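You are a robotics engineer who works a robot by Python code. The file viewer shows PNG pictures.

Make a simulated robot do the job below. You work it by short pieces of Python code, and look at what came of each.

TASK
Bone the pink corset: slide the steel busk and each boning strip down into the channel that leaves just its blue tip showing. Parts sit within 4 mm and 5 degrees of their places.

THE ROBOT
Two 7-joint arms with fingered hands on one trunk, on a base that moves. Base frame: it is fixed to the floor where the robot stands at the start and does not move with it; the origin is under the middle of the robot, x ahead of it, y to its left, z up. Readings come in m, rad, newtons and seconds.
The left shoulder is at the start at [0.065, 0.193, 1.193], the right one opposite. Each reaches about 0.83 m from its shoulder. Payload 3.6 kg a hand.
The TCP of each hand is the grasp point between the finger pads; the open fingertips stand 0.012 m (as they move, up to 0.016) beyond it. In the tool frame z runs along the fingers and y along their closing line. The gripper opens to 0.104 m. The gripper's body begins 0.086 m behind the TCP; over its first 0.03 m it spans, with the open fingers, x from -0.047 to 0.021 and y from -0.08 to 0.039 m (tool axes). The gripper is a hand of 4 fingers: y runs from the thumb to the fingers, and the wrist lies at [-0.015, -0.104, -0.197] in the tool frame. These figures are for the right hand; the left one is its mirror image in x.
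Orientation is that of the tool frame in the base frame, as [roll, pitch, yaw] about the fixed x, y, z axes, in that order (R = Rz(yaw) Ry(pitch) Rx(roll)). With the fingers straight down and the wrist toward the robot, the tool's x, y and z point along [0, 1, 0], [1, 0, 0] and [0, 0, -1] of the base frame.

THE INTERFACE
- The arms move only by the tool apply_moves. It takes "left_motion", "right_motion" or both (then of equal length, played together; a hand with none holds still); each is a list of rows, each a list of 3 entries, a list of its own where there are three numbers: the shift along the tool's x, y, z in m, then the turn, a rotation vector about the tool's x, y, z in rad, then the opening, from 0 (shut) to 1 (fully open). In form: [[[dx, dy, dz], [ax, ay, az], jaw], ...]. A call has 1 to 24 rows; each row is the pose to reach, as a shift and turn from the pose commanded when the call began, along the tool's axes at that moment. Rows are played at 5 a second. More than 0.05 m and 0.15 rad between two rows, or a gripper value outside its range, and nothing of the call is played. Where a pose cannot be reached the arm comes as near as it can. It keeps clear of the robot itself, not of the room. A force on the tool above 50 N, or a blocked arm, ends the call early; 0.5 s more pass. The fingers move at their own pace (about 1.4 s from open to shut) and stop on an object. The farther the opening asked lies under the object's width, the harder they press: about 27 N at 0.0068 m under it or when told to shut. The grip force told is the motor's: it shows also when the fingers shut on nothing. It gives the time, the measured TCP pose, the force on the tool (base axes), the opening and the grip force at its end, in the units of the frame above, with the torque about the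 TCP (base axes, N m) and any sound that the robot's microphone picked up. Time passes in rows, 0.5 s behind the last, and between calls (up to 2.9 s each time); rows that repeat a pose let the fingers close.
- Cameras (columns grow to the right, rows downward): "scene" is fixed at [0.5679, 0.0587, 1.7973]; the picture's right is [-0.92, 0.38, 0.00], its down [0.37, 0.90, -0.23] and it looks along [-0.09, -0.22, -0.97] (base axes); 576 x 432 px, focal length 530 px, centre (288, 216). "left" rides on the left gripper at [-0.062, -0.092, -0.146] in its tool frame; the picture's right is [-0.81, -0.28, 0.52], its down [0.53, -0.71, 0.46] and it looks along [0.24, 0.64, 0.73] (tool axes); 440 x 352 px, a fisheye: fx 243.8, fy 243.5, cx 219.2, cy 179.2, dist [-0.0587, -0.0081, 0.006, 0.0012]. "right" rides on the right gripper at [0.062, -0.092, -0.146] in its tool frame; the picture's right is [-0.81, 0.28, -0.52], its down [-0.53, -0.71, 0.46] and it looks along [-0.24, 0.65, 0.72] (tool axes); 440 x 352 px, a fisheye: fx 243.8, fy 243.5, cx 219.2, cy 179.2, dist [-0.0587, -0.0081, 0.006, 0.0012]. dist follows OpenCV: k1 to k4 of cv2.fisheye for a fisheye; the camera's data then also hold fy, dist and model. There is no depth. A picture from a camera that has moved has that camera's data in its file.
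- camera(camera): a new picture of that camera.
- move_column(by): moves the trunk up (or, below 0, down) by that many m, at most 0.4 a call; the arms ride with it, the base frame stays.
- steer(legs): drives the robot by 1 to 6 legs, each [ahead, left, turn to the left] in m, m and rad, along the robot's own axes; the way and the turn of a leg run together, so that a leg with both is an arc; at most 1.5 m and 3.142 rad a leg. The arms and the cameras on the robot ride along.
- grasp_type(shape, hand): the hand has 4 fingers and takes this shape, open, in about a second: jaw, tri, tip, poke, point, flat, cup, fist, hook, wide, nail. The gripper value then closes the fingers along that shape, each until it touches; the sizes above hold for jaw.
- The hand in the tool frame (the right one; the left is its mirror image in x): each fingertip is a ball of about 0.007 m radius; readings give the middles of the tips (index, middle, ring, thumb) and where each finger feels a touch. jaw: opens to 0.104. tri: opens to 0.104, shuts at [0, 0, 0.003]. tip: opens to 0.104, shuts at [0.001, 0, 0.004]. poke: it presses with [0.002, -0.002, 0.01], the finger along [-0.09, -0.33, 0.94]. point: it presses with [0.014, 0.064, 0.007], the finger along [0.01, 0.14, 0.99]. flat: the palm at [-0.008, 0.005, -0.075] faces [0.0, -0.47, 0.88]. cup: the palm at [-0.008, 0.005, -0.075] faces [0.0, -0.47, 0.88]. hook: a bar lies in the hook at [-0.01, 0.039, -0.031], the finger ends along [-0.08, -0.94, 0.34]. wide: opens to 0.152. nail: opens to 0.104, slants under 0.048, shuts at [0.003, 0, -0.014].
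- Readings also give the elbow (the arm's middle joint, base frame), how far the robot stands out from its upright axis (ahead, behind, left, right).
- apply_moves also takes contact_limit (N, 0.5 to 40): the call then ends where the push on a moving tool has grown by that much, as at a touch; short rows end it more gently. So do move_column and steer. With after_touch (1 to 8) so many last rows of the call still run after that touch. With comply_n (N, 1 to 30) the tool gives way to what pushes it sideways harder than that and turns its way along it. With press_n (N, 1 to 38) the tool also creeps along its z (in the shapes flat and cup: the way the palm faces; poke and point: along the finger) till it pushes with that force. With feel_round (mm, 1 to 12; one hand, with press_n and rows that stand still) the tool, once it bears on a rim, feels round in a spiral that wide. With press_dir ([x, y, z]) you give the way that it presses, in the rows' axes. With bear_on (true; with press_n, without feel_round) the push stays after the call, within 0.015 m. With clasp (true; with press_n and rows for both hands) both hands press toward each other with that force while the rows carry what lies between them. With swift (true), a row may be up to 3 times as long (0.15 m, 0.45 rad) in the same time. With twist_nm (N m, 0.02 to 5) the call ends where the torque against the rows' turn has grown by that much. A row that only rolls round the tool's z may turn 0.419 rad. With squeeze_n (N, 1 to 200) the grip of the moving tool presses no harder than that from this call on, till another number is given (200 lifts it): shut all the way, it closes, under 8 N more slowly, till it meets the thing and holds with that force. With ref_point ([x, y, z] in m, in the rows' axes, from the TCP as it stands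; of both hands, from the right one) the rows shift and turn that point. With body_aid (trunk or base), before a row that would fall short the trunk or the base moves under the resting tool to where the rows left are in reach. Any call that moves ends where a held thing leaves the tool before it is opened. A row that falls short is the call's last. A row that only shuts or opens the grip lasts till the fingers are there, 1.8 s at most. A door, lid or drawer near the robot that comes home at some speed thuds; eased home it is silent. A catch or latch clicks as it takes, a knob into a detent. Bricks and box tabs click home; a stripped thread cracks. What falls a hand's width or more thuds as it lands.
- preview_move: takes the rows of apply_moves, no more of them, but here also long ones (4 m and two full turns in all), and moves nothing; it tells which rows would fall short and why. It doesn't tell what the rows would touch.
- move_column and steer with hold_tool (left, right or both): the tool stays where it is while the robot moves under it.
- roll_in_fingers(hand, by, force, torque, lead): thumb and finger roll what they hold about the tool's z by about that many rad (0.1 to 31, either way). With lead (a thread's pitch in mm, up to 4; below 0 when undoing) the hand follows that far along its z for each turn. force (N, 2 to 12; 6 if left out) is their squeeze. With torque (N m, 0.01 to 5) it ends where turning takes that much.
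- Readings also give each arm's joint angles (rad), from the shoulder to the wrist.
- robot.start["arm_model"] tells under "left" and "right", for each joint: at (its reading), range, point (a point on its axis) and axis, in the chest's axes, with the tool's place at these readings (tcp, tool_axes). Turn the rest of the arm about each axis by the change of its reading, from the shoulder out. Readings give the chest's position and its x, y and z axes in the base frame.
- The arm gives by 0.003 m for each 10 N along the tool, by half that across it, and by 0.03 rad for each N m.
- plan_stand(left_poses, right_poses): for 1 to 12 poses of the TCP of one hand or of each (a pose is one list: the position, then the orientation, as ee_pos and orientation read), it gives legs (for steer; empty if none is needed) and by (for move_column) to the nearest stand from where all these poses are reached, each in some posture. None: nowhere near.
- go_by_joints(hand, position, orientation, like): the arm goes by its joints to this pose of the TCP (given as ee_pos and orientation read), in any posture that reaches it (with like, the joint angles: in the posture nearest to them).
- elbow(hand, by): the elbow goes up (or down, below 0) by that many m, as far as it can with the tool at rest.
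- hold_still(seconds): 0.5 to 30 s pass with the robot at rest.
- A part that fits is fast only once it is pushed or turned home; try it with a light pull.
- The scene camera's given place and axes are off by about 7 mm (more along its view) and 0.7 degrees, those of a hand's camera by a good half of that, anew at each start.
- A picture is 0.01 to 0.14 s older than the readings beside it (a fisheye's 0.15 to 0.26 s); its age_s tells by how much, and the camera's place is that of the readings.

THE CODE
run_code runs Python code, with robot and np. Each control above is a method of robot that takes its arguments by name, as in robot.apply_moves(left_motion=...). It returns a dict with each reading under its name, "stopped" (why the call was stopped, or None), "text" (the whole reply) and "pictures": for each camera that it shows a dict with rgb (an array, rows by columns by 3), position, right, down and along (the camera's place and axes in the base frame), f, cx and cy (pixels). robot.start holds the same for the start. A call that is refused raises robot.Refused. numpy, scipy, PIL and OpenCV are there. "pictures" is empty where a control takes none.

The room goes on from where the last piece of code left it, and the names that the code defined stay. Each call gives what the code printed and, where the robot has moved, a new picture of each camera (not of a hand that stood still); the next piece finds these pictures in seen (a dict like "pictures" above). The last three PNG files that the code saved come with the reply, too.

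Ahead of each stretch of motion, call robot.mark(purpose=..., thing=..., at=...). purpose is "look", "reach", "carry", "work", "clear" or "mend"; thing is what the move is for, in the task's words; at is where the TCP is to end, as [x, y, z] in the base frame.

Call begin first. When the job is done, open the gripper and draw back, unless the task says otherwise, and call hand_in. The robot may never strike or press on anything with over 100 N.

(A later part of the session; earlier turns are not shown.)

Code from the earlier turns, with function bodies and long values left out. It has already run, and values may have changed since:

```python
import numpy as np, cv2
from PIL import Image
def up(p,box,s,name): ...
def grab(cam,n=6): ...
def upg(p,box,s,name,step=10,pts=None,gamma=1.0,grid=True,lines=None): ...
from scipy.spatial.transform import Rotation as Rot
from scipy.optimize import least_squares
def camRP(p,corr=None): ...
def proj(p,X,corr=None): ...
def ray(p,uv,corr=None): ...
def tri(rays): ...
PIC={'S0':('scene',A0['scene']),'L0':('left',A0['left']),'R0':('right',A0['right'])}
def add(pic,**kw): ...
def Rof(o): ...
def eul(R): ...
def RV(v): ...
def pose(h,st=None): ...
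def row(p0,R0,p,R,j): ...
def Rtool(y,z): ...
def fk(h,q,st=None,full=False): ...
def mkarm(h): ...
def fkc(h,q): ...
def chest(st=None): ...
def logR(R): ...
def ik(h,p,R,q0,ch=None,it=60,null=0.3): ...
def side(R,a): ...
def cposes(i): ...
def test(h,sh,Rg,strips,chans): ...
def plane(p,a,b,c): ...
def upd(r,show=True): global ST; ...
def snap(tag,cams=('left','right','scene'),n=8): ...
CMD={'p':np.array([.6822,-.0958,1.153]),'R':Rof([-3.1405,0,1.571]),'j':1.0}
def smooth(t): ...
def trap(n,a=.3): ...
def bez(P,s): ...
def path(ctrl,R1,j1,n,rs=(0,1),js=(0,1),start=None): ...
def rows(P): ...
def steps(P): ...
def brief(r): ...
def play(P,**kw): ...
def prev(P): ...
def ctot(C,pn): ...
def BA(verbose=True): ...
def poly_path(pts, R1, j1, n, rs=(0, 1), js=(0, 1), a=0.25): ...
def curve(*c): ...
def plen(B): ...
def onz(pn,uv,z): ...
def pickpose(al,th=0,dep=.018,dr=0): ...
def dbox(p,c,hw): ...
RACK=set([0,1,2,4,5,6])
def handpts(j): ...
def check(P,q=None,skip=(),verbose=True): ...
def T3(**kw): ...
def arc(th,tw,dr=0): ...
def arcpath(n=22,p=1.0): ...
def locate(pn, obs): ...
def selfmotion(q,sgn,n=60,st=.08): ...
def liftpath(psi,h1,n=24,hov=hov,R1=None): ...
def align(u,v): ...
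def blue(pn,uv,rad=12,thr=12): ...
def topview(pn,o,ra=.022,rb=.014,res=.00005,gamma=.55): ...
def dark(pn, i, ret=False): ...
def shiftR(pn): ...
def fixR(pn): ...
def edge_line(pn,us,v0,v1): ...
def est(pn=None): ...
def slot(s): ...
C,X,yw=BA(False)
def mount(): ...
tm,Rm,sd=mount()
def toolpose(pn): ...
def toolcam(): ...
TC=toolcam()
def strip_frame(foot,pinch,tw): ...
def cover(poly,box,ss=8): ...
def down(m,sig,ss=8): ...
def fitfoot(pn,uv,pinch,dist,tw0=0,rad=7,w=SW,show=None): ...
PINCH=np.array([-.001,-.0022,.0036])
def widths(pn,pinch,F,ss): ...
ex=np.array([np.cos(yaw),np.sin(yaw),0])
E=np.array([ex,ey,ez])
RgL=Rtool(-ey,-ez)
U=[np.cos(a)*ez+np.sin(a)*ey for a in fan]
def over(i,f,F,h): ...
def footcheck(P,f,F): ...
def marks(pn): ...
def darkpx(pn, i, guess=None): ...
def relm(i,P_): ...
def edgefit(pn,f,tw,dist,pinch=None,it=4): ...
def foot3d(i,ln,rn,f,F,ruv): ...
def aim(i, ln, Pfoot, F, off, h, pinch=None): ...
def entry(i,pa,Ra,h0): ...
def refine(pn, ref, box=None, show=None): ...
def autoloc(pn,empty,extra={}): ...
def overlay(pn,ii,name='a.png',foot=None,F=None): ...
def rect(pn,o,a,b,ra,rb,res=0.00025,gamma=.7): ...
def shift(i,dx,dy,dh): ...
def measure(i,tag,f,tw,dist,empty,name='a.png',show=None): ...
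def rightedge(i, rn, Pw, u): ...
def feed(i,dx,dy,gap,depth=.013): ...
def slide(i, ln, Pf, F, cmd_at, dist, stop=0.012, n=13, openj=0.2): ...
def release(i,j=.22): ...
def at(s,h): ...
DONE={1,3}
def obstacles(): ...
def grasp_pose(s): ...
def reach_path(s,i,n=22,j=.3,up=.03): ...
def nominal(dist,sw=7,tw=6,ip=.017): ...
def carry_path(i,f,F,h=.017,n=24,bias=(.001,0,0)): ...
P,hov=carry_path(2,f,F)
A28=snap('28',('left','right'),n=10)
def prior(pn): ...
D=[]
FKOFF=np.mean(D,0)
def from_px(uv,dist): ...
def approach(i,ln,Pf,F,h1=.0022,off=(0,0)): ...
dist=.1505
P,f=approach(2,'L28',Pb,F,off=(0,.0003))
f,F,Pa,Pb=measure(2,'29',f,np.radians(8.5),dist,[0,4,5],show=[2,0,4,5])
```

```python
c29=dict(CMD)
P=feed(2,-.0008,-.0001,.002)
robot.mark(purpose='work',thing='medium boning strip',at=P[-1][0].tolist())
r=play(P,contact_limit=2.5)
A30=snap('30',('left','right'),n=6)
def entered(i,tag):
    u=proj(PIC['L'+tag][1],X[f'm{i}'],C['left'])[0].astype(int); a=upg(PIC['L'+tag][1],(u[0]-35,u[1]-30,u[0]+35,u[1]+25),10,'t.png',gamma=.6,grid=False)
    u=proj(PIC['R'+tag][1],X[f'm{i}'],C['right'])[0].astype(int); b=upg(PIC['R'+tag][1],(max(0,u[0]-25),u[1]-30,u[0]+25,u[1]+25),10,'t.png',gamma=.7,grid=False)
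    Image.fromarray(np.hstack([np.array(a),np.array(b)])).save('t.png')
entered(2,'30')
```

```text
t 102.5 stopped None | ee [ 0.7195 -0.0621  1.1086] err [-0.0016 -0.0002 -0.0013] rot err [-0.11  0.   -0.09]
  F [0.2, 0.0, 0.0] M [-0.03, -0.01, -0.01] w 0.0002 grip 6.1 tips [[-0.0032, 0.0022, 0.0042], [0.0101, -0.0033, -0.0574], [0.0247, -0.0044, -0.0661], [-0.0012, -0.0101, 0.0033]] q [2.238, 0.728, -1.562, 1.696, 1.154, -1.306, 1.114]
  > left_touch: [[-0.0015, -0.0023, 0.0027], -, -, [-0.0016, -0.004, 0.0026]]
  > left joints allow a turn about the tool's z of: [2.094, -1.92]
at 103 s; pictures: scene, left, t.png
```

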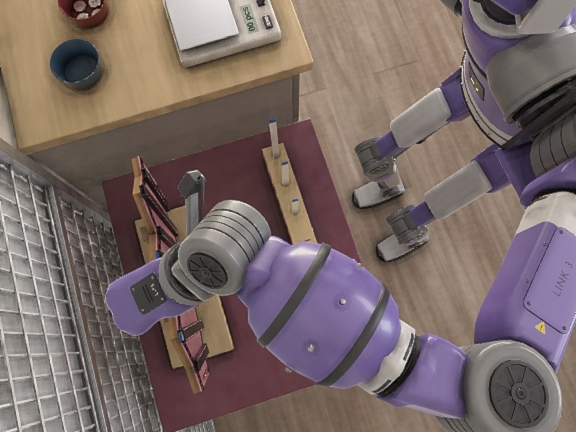

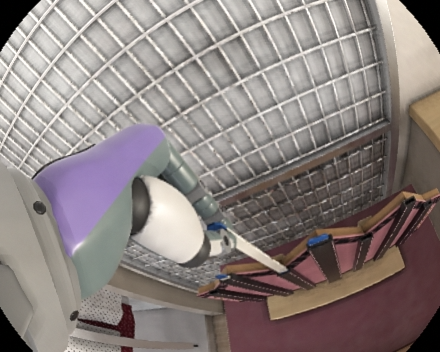

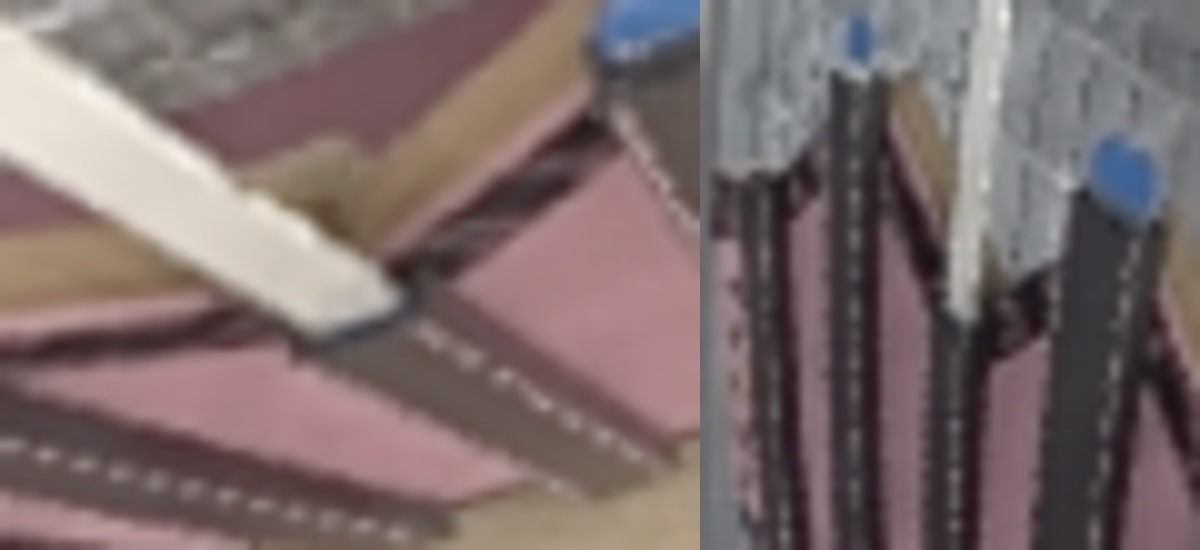

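```python
def handpts(j):
    w=.007+.054*j; L=[]; x=-.002
    for a,b in [((x,w,.004),(x-.002,w+.012,-.015)),((x-.002,w+.012,-.015),(x-.005,max(w,.025)+.012,-.04)),((x-.005,max(w,.025)+.012,-.04),(-.01,.025,-.075))]:
        L+=[(np.array(a)*(1-s)+np.array(b)*s,.009 if s or a[2]<0 else .007) for s in [0,.5,1]]
    L+=[(np.array([0,-w,.003]),.007),(np.array([0,-w-.012,-.02]),.01),(np.array([0,-.045,-.06]),.018),(np.array([.028,.03,-.04]),.011),(np.array([.026,.01,-.036]),.009),(np.array([.009,.03,-.036]),.011),(np.array([.009,.01,-.033]),.009),(np.array([.026,0,-.05]),.009)]
    L+=[(np.array([.012,y,z]),.036) for y,z in [(.01,-.095),(-.02,-.11),(-.05,-.125)]]+[(np.array([.015,-.075,-.155]),.045),(np.array([.015,-.104,-.197]),.06),(np.array([-.062,-.092,-.146]),.025)]
    return np.array([a for a,_ in L]),np.array([b for _,b in L])
P=slide(2,'L29',Pa,F,(c29['p'],c29['R']),dist,stop=.016,n=12); check(P+[(P[-1][0],P[-1][1],.22)])
robot.mark(purpose='work',thing='medium boning strip',at=P[-1][0].tolist())
r=play(P)
if r['stopped'] is None:
    P=release(2); robot.mark(purpose='clear',thing='medium boning strip',at=P[-1][0].tolist()); r=play(P)
A31=snap('31',n=6)
upg(A31['left'],(130,130,400,310),5,'a.png',gamma=.7)
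upg(A31['right'],(10,10,90,80),10,'b.png',gamma=.7)
```

```text
lateral [-0.      0.0002 -0.    ] turn 0.1 travel 0.12761726601310924
margin 0.68 err 0.0 q [ 1.88  0.73 -1.47  1.75  0.83 -1.24  1.2 ] [('corset', (0.002, 11, 9)), ('tip1', (0.016, 12, 13)), ('tip3', (0.039, 9, 10)), ('fence', (0.098, 0, 5)), ('s2', (0.213, 11, 11))]
t 105.2 stopped None | ee [ 0.7201 -0.0674  0.9828] err [-0.0004  0.0012  0.0003] rot err [-0.05  0.31  0.06]
  F [0.0, 1.6, 0.5] M [0.02, 0.01, 0.0] w 0.0002 grip 6.3 tips [[-0.0032, 0.0022, 0.0042], [0.0101, -0.0033, -0.0574], [0.0247, -0.0044, -0.0661], [-0.0012, -0.0101, 0.0033]] q [2.039, 0.733, -1.662, 1.749, 0.909, -1.152, 1.274]
  > left_touch: [[-0.0025, -0.0022, 0.0022], -, -, [-0.0011, -0.0036, 0.0026]]
  > left joints allow a turn about the tool's z of: [2.094, -2.094]
t 107.4 stopped None | ee [ 0.7196 -0.0677  1.0007] err [-0.001  -0.0002 -0.0017] rot err [-0.16  0.13 -0.05]
  F [0.2, -0.4, 0.2] M [-0.03, 0.01, 0.01] w 0.0217 grip 0.0 tips [[0.0, 0.0178, 0.0039], [0.0078, -0.0029, -0.0468], [0.0248, -0.0067, -0.0547], [-0.0004, -0.0196, 0.0019]] q [2.065, 0.737, -1.641, 1.754, 0.944, -1.18, 1.251]
  > left joints allow a turn about the tool's z of: [2.094, -2.094]
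at 107 s; pictures: scene, left, a.png, b.png
```

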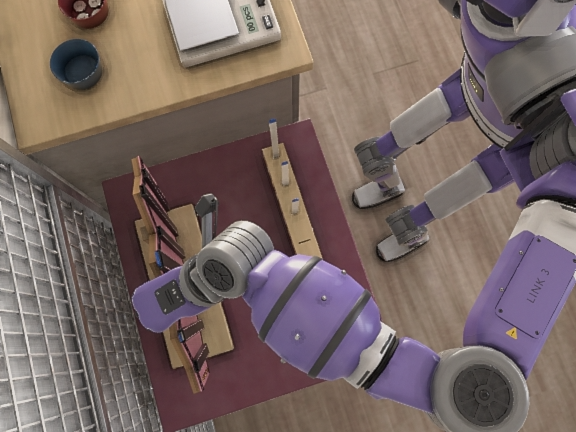

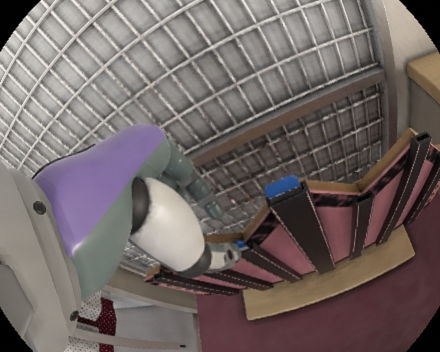

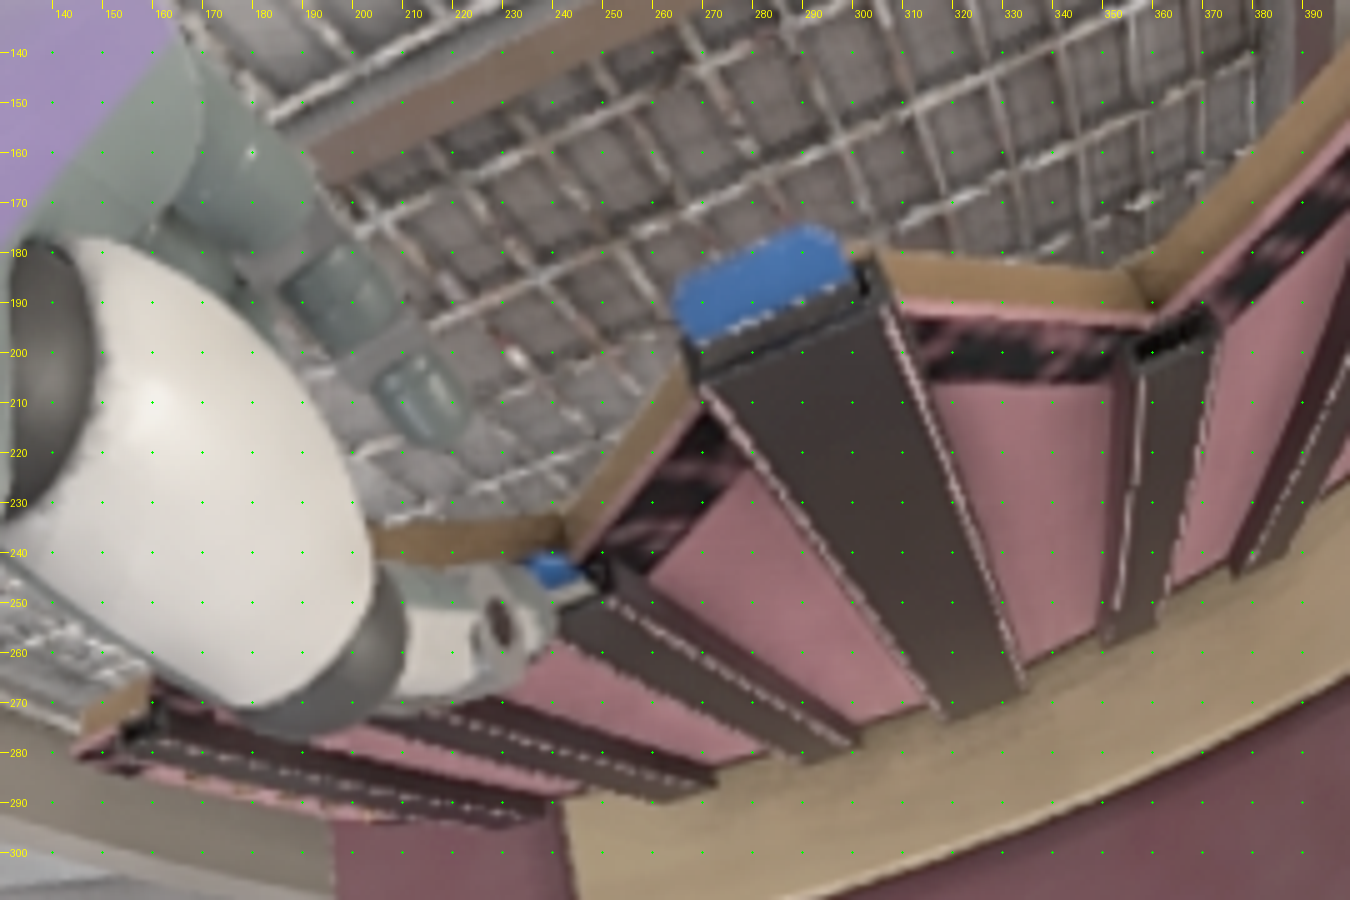

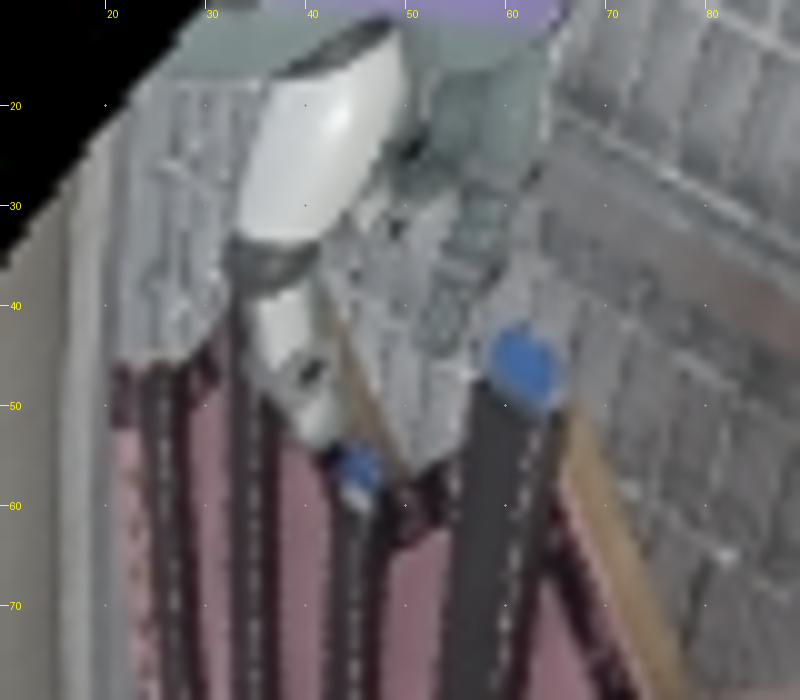

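```python
DONE.add(2)
def reach_path(s,i,n=22,j=.3,up=.03,r0=.12):
    g=grasp_pose(s); p0=CMD['p']; top=g+[0,0,.04]
    B=curve(p0,p0+U[i]*up-.03*ex,np.r_[top[:2],max(p0[2]+.02,top[2]+.08)],top)+[g]
    L=plen(B); return poly_path(B,RgL,j,n,rs=(r0,1-.04/L),js=(.1,.5),a=.25),g
P,g=reach_path(2,2,up=.04); prev(P); check(P); print(g)
```

```text
(np.float64(0.019749995175783693), np.float64(0.13775083776491084)) every row is in reach
left fingertips at the last pose, as now bent (base frame): [[0.486, -0.067, 0.875], [0.496, -0.046, 0.926], [0.513, -0.044, 0.934], [0.489, -0.029, 0.876]]
margin 0.3 err 0.0 q [ 1.49  1.13 -1.33  2.05  1.76 -1.01 -0.92] [('s2', (0.013, 18, 9)), ('corset', (0.02, 0, 9)), ('tip2', (0.02, 0, 9)), ('tip1', (0.022, 0, 13)), ('tip3', (0.041, 4, 2))]
[ 0.4886 -0.0486  0.8796]
at 107 s; pictures: scene
```

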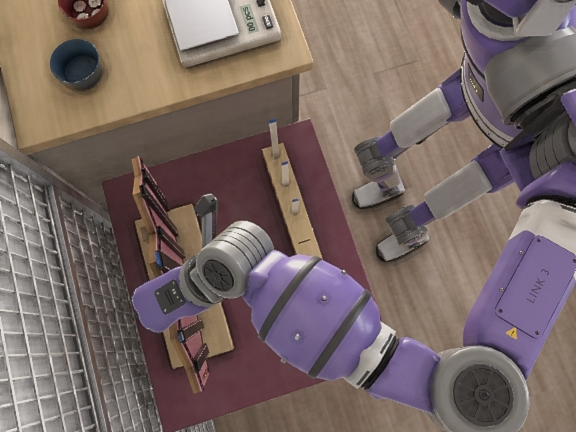

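```python
robot.mark(purpose='reach',thing='short boning strip',at=g.tolist())
r=play(P+[(g,RgL,0.0)],squeeze_n=6)
A32=snap('32',('left',),n=6)
upg(A32['left'],(190,190,310,290),8,'a.png',gamma=.8)
print(est('L32')-CMD['p'])
```

```text
t 113.6 stopped None | ee [ 0.487  -0.0487  0.8806] err [-0.0016 -0.0001  0.001 ] rot err [-0.09  0.01  0.21]
  F [0.5, 0.0, -0.2] M [-0.04, 0.01, 0.01] w 0.0001 grip 5.8 tips [[-0.0027, 0.0034, 0.0025], [0.0077, -0.0027, -0.0488], [0.0248, -0.0078, -0.0583], [0.0, -0.0088, 0.0027]] q [1.822, 1.134, -1.744, 2.042, 1.871, -0.853, -0.969]
  > left_touch: [[-0.0023, -0.0019, 0.0037], -, -, [-0.0015, -0.0031, 0.0032]]
  > left joints allow a turn about the tool's z of: [2.967, -2.967]
[[-0.0016 -0.0001  0.001 ]
 [-0.0017  0.001  -0.0012]
 [-0.0018  0.0002  0.0011]]
at 114 s; pictures: scene, left, a.png
```

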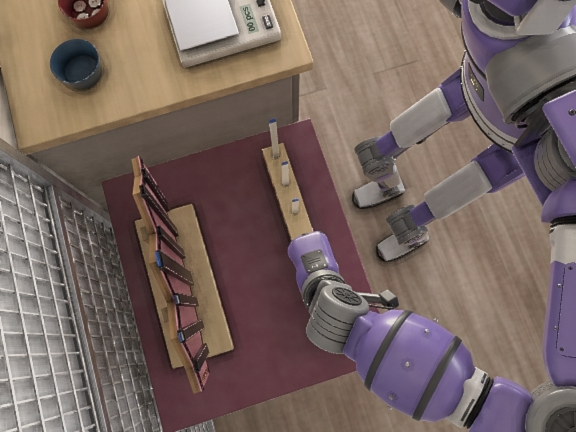

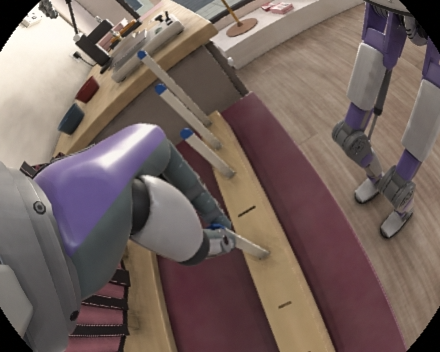

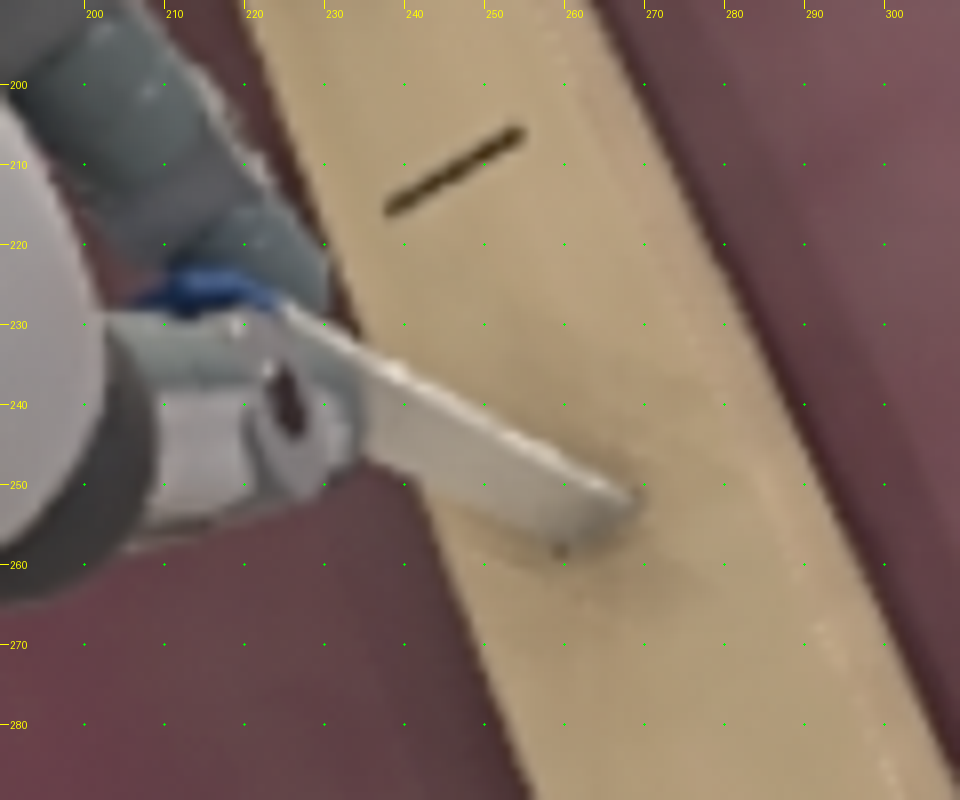

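```python
RACK.discard(2); dist=.8797-.0036-.752-.0065
f,F=nominal(dist,sw=5.5,tw=8,ip=.008); P,hov=carry_path(0,f,F,h=.015,n=22); prev(P); check(P); footcheck(P[7:],f,F)
robot.mark(purpose='carry',thing='short boning strip',at=hov.tolist())
r=play(P)
A33=snap('33',('left','right'),n=10); prior('L33')
upg(A33['left'],(200,170,440,330),6,'c.png',gamma=.6,pts=marks('L33'))
b=blue('L33',proj(TC,f)[0],rad=12,thr=5); print(b,proj(TC,f))
f,F,Pa,Pb=measure(0,'33',from_px(b[0],dist),np.radians(8),dist,[0,4],show=[0,4]); print(rightedge(0,'R33',Pa,U[0]))
```

```text
(np.float64(0.026209339427536085), np.float64(0.14141029571848934)) every row is in reach
left fingertips at the last pose, as now bent (base frame): [[0.733, 0.061, 1.09], [0.722, 0.08, 1.14], [0.716, 0.098, 1.145], [0.721, 0.062, 1.09]]
margin 0.35 err 0.0 q [ 1.96  0.99 -1.23  1.6   1.23 -1.2   0.75] [('s4', (0.074, 0, 5)), ('rack', (0.084, 0, 0)), ('tip1', (0.09, 21, 9)), ('fence', (0.099, 21, 5)), ('corset', (0.105, 21, 9))]
strip clearance (np.float64(0.0095), 'cor0.155', 14)
t 118.4 stopped None | ee [0.7284 0.062  1.0937] err [-0.0024 -0.0008 -0.0009] rot err [-0.    0.13  0.01]
  F [-0.2, 0.5, 0.1] M [0.0, 0.02, 0.01] w 0.0001 grip 6.1 tips [[-0.0027, 0.0034, 0.0025], [0.0083, -0.0014, -0.0588], [0.0247, -0.0039, -0.0667], [-0.0008, -0.009, 0.0026]] q [2.229, 1.019, -1.613, 1.611, 1.349, -1.045, 0.801]
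  > left_touch: [[-0.0033, -0.0014, 0.004], -, -, [-0.001, -0.0032, 0.0032]]
  > left joints allow a turn about the tool's z of: [1.571, -2.094]
(array([276.099 , 266.9211]), array([-0.9538,  0.3006]), array([3.1144, 8.0681]), np.float32(951.00006)) [[277.0141 267.6834]]
L33 [-0.0006 -0.0006  0.0009  0.0001 -0.0022 -0.0023] [[0.12, 0.12], [-0.7, 0.1]]
in hand [ 0.0008 -0.011   0.1209] twist 10.1 width 0.0138
by length [0.0018 0.0014 0.02  ] with right cam [0.0027 0.0022 0.0175] resid px [-0.2359  0.0511]
axis [-0.019  -0.0094  0.9998] width [-0.0025  1.      0.0094] true-CMD [-0.0014  0.0001 -0.001 ]
-0.000609816936583788
at 118 s; pictures: scene, left, c.png, a.png, b.png
```

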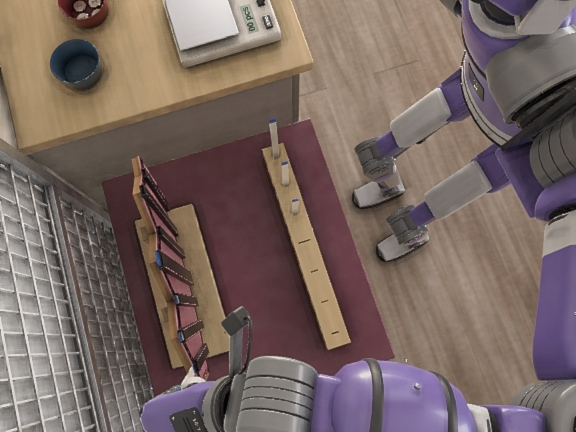

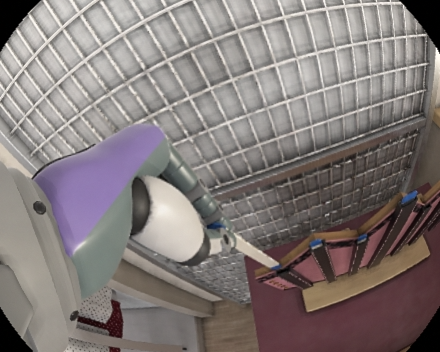

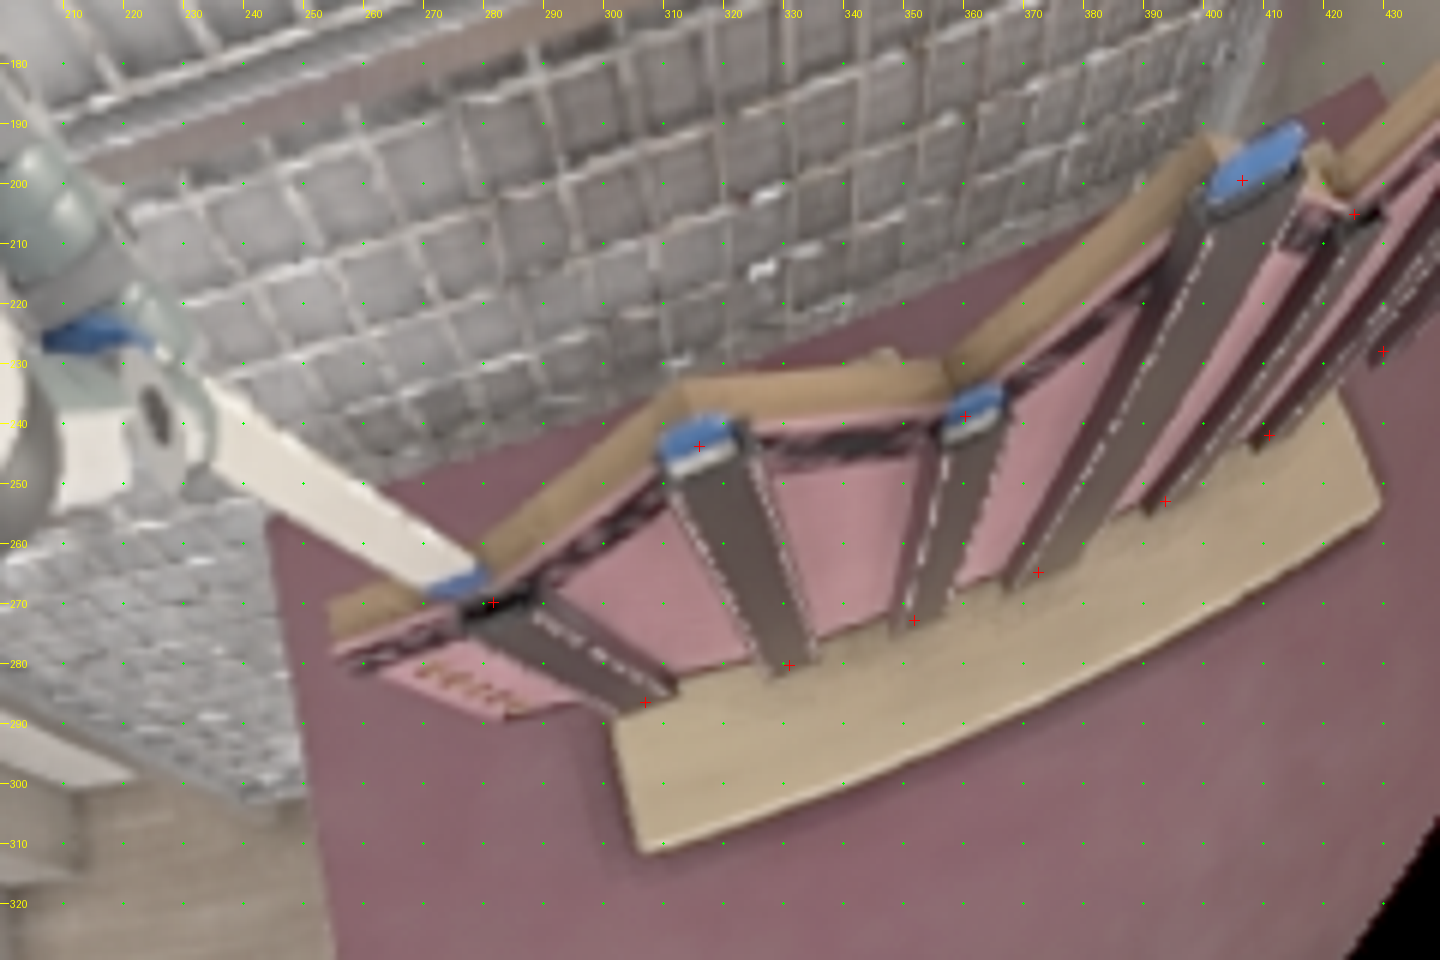

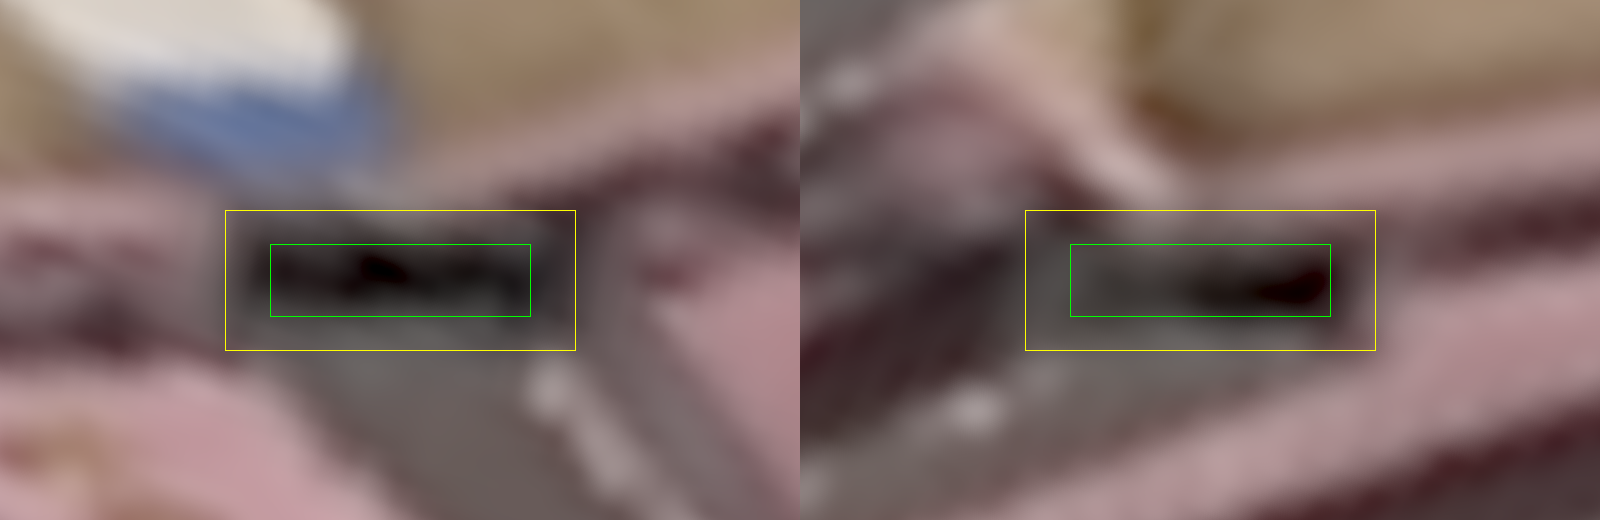

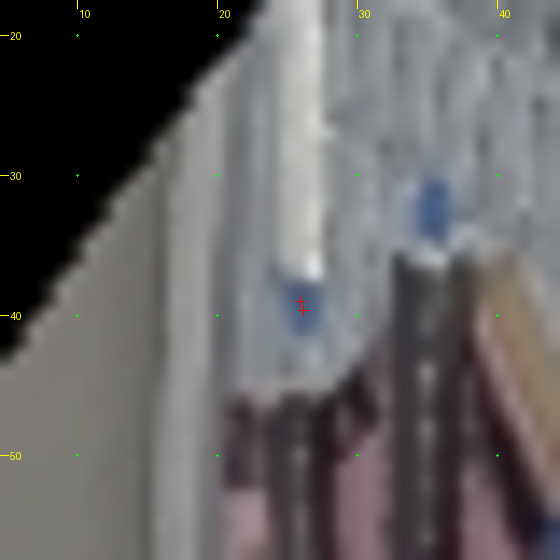

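```python
def reloc(pn,ref,anchors):
    # carry the reference picture's fit over to a nearby picture by matching patches of the corset's top
    c,p=PIC[pn]; C[pn]=np.zeros(6); res=.0004
    for _ in range(2):
        uv=[]
        for Pw,a in anchors:
            ims=[cv2.cvtColor(rect(k,Pw,a,ex,(-.014,.014),(-.008,.012),res,1.),cv2.COLOR_RGB2GRAY).astype(np.float32) for k in (ref,pn)]
            W=np.eye(2,3,dtype=np.float32); cc,W=cv2.findTransformECC(ims[0],ims[1],W,cv2.MOTION_TRANSLATION)
            uv.append(proj(p,Pw+W[0,2]*res*a+W[1,2]*res*ex,ctot(C,pn))[0])
        uv=np.array(uv); Pw=np.array([a[0] for a in anchors])
        s=least_squares(lambda x:np.r_[((proj(p,Pw,C[c]+x)-uv)/.15).ravel(),(x-C[ref]*.6)/np.array([.0006]*3+[.0014]*3)],np.zeros(6)); C[pn]=s.x
    print(pn,s.x,(proj(p,Pw,ctot(C,pn))-uv).round(2).tolist())
def anchor(i): return (X[f'm{i}']+U[i]*(.003 if i in DONE else 0),np.cross(U[i],ex))
def measure2(i,tag,ref,f,tw,dist,anchors,show):
    ln,rn='L'+tag,'R'+tag; prior(ln); reloc(ln,ref,anchors)
    f,F,twn,wd=edgefit(ln,f,tw,dist); print('in hand',f,'twist',round(twn,1),'width',round(wd,4))
    fixR(rn); pt,Rt=toolpose(ln); Pa=pt+Rt@f; print('by length',relm(i,Pa),'right cam height diff',round(rightedge(i,rn,Pa,U[i]),4))
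    print('axis',relm(i,X[f'm{i}']-Rt@F[:,2]),'width',relm(i,X[f'm{i}']+Rt@F[:,0]),'true-CMD',pt-CMD['p'])
    overlay(ln,show); return f,F,Pa
F=strip_frame(f,PINCH,np.radians(8.5)); dist+=.0007
P,f=approach(0,'L33',Pa+(Pb-Pa)*.3,F,h1=.0025,off=(.0001,.0004))
robot.mark(purpose='carry',thing='short boning strip',at=P[-1][0].tolist())
r=play(P)
A34=snap('34',('left','right'),n=10)
f,F,Pa=measure2(0,'34','L33',f,np.radians(8.5),dist,[anchor(1),anchor(2),(X['m0']+shift(0,0,.024,-.003),np.cross(U[0],ex))],[0,1])
```

```text
lateral [-0.0006 -0.0002  0.    ] h0 0.0133 turn [-0.65  1.26  0.13]
t 119.9 stopped None | ee [0.7289 0.0612 1.0838] err [-0.0023  0.0002 -0.0002] rot err [ 0.14 -0.18 -0.09]
  F [-0.8, -0.8, 0.5] M [0.01, -0.02, -0.02] w 0.0001 grip 6.1 tips [[-0.0027, 0.0034, 0.0025], [0.0083, -0.0014, -0.0588], [0.0247, -0.0039, -0.0667], [-0.0008, -0.009, 0.0026]] q [2.246, 1.014, -1.656, 1.602, 1.37, -1.025, 0.805]
  > left_touch: [[-0.0022, -0.0013, 0.0037], -, -, [-0.0014, -0.0032, 0.0033]]
  > left joints allow a turn about the tool's z of: [1.571, -2.094]
L34 [ 0.0002  0.0003  0.0014  0.0005  0.001  -0.002 ] [[-0.39, 0.16], [0.12, 0.05], [0.39, -0.22]]
in hand [ 0.001  -0.0108  0.1216] twist 9.6 width 0.0138
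by length [0.0011 0.0005 0.0091] right cam height diff 0.001
axis [-0.0047 -0.0003  1.    ] width [0.0039 1.     0.0004] true-CMD [-0.001   0.0003 -0.0006]
at 120 s; pictures: scene, left, a.png
```

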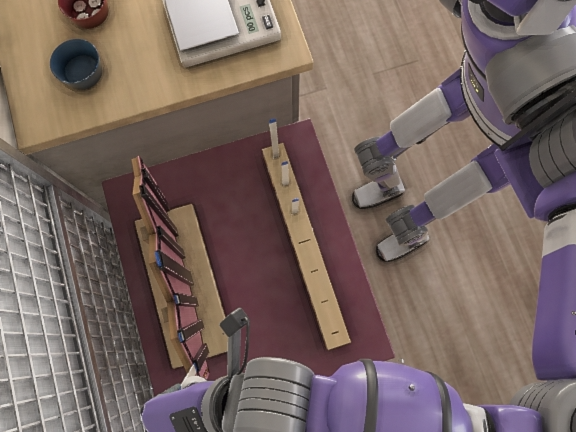

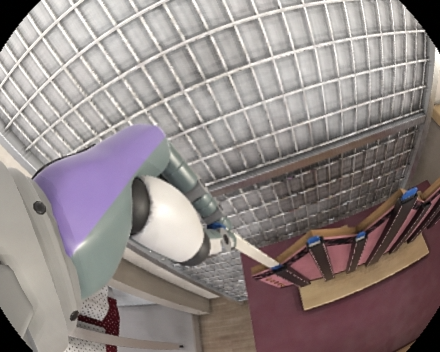

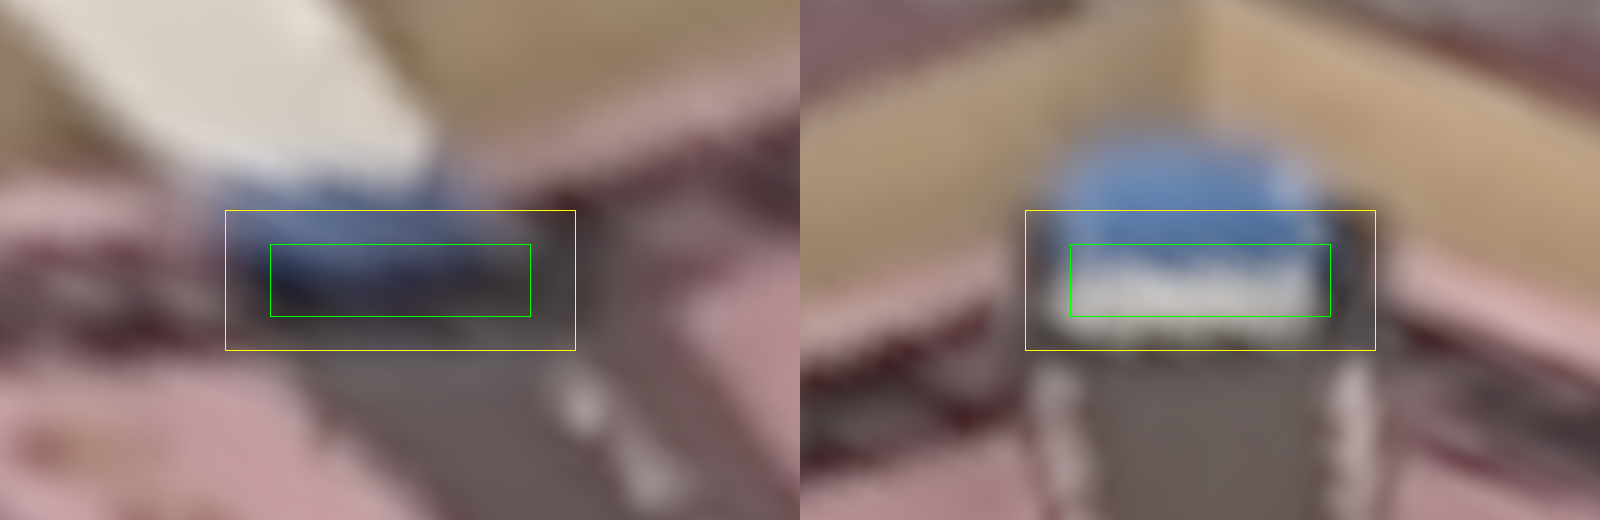

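```python
cA=dict(CMD)
P=feed(0,-.0012,-.0002,.0035)
robot.mark(purpose='work',thing='short boning strip',at=P[-1][0].tolist())
r=play(P,contact_limit=2.5)
A35=snap('35',('left','right'),n=6); entered(0,'35')
```

```text
t 122.0 stopped None | ee [0.7275 0.0585 1.0667] err [-0.0023  0.0007 -0.0011] rot err [ 0.14 -0.18 -0.09]
  F [0.3, 0.5, 0.4] M [-0.06, 0.0, 0.0] w 0.0001 grip 5.8 tips [[-0.0027, 0.0034, 0.0025], [0.0083, -0.0014, -0.0588], [0.0247, -0.0039, -0.0667], [-0.0008, -0.009, 0.0026]] q [2.213, 1.021, -1.662, 1.627, 1.335, -0.997, 0.834]
  > left_touch: [[-0.0023, -0.0011, 0.0039], -, -, [-0.0005, -0.003, 0.003]]
  > left joints allow a turn about the tool's z of: [1.571, -2.094]
at 122 s; pictures: scene, left, t.png
```

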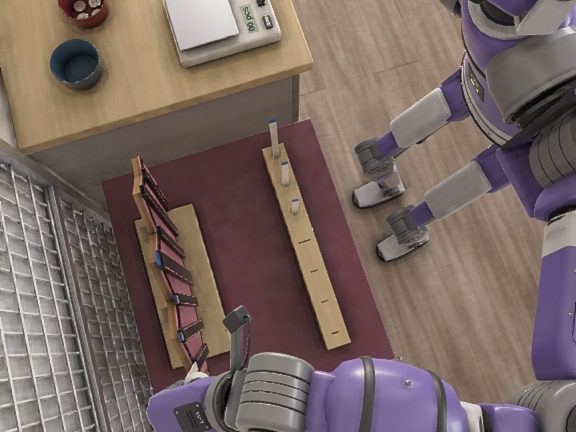

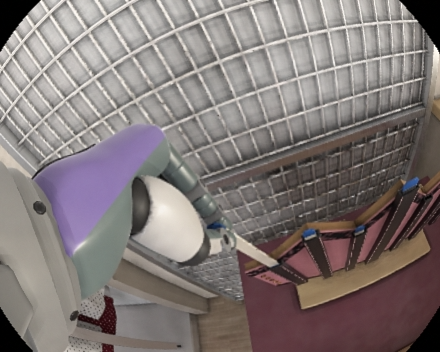

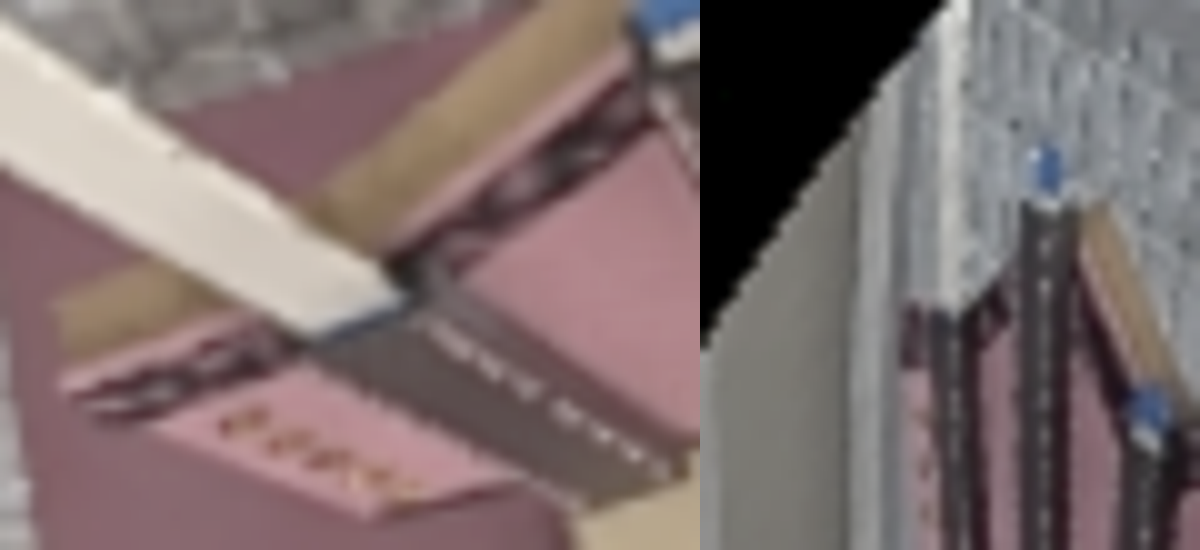

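```python
P=slide(0,'L34',Pa,F,(cA['p'],cA['R']),dist,stop=.015,n=10); check(P+[(P[-1][0],P[-1][1],.22)])
robot.mark(purpose='work',thing='short boning strip',at=P[-1][0].tolist())
r=play(P)
if r['stopped'] is None:
    P=release(0); robot.mark(purpose='clear',thing='short boning strip',at=P[-1][0].tolist()); r=play(P)
A36=snap('36',n=6); DONE.add(0)
upg(A36['left'],(170,130,440,310),5,'a.png',gamma=.7)
upg(A36['right'],(5,10,85,80),10,'b.png',gamma=.7)
def reach_path(s,i,n=22,j=.3,up=.03,r0=.12,back=.03,hi=.08):
    g=grasp_pose(s); p0=CMD['p']; top=g+[0,0,.04]
    B=curve(p0,p0+U[i]*up-back*ex,np.r_[top[:2],max(p0[2]+.02,top[2]+hi)],top)+[g]
    L=plen(B); return poly_path(B,RgL,j,n,rs=(r0,1-.04/L),js=(.1,.5),a=.25),g
P,g=reach_path(6,0,n=24,up=.06,back=.13,r0=.1); prev(P); check(P); print(g)
```

```text
lateral [-0.0007  0.0003 -0.    ] turn 0.3 travel 0.09587311405872946
margin 0.81 err 0.0 q [ 1.81  0.98 -1.4   1.64  1.07 -0.96  0.91] [('corset', (0.003, 9, 9)), ('tip1', (0.039, 9, 10)), ('tip2', (0.094, 10, 9)), ('fence', (0.098, 10, 5)), ('tip3', (0.143, 9, 22))]
t 124.2 stopped None | ee [0.7268 0.0396 0.9734] err [-0.0022 -0.0004 -0.0002] rot err [-0.05 -0.28  0.04]
  F [-0.1, -0.2, 0.3] M [-0.01, 0.0, 0.02] w 0.0001 grip 6.3 tips [[-0.0027, 0.0034, 0.0025], [0.0083, -0.0014, -0.0588], [0.0247, -0.0039, -0.0667], [-0.0013, -0.0093, 0.0033]] q [2.075, 0.993, -1.747, 1.658, 1.152, -0.834, 1.0]
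  > left_touch: [[-0.0009, -0.002, 0.0039], -, -, [-0.0005, -0.0044, 0.0033]]
  > left joints allow a turn about the tool's z of: [1.745, -2.094]
t 126.4 stopped None | ee [0.7266 0.0445 0.9925] err [-0.0027  0.0009 -0.0008] rot err [ 0.06 -0.27  0.04]
  F [0.5, -1.4, -0.2] M [0.04, 0.05, 0.04] w 0.0219 grip 0.0 tips [[0.0005, 0.0192, 0.0042], [0.0093, -0.0037, -0.048], [0.0254, -0.007, -0.055], [-0.0008, -0.0196, 0.0031]] q [2.103, 1.004, -1.726, 1.66, 1.194, -0.871, 0.963]
  > left joints allow a turn about the tool's z of: [1.745, -2.094]
(np.float64(0.02835582090893913), np.float64(0.11743262065593585)) every row is in reach
left fingertips at the last pose, as now bent (base frame): [[0.467, -0.308, 0.944], [0.477, -0.286, 0.996], [0.494, -0.284, 1.003], [0.47, -0.269, 0.945]]
margin 0.28 err 0.0 q [ 1.74  0.44 -1.43  2.03  1.42 -1.06 -0.11] [('s6', (0.013, 23, 0)), ('tip0', (0.019, 0, 9)), ('corset', (0.021, 0, 9)), ('tip1', (0.032, 4, 1)), ('s5', (0.035, 23, 9))]
[ 0.4688 -0.2891  0.9493]
at 126 s; pictures: scene, left, a.png, b.png
```

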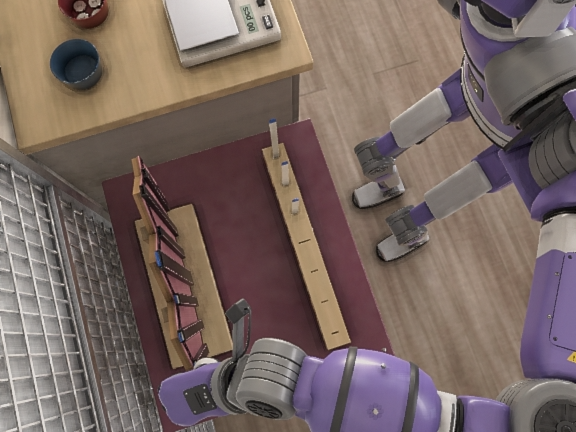

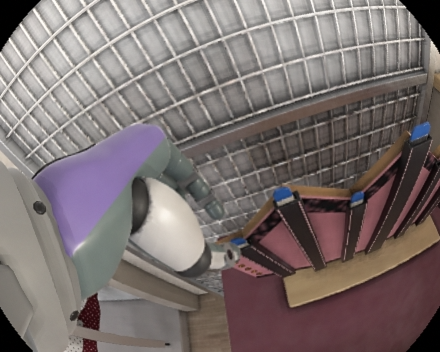

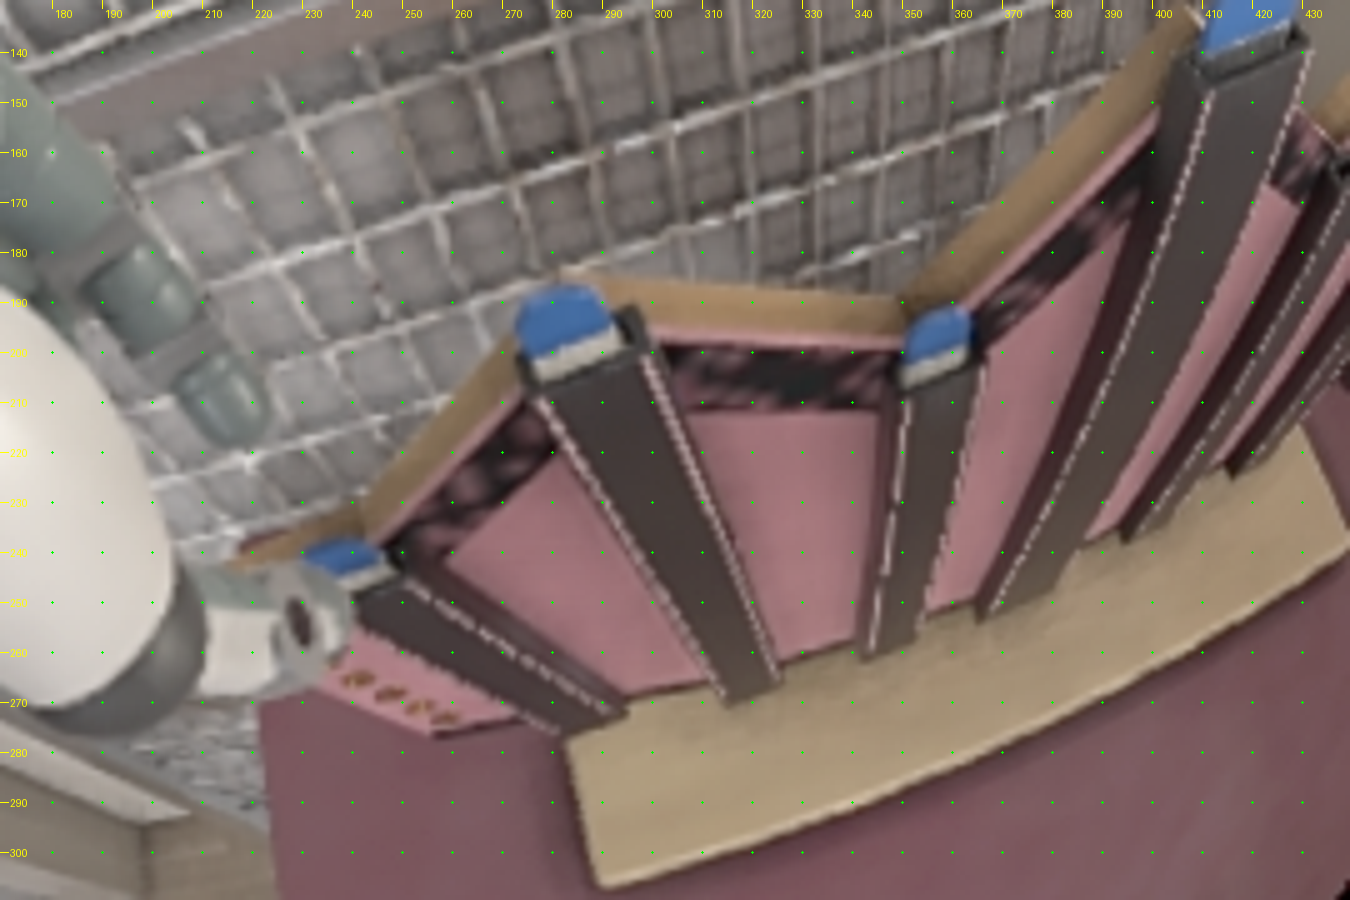

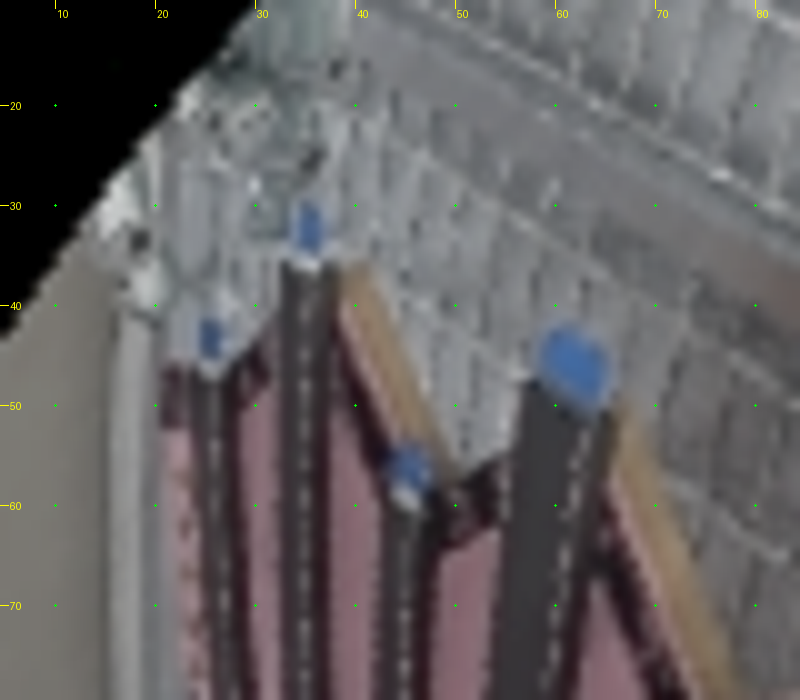

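```python
def grasp_pose(s):
    g=slot(s)+[.0011,-.0012,0]; g[2]=X[f't{s}'][2]-.006; return g
P,g=reach_path(6,0,n=23,up=.06,back=.13,r0=.1); print(steps(P))
robot.mark(purpose='reach',thing='long boning strip',at=g.tolist())
r=play(P+[(g,RgL,0.0)],squeeze_n=6)
A37=snap('37',('left',),n=6)
upg(A37['left'],(190,190,310,290),8,'a.png',gamma=.8)
print(est('L37')-CMD['p'])
```

```text
(np.float64(0.029563811180874245), np.float64(0.12254803090623698))
t 132.7 stopped None | ee [ 0.4698 -0.29    0.9488] err [ 0.0002 -0.0009 -0.0005] rot err [ 0.15 -0.01  0.1 ]
  F [-0.9, 0.9, 0.0] M [-0.03, 0.0, 0.0] w 0.0 grip 6.6 tips [[-0.0008, 0.0035, 0.0037], [0.0084, -0.0032, -0.0491], [0.0249, -0.007, -0.0568], [0.0004, -0.0085, 0.0027]] q [2.023, 0.44, -1.728, 2.026, 1.548, -0.787, -0.079]
  > left_touch: [[-0.0016, -0.0004, 0.004], -, -, [-0.0015, -0.0032, 0.003]]
  > left joints allow a turn about the tool's z of: [2.967, -2.618]
[[ 0.0002 -0.0009 -0.0005]
 [-0.0004 -0.0001 -0.0006]
 [-0.0008 -0.0008  0.0004]]
at 133 s; pictures: scene, left, a.png
```

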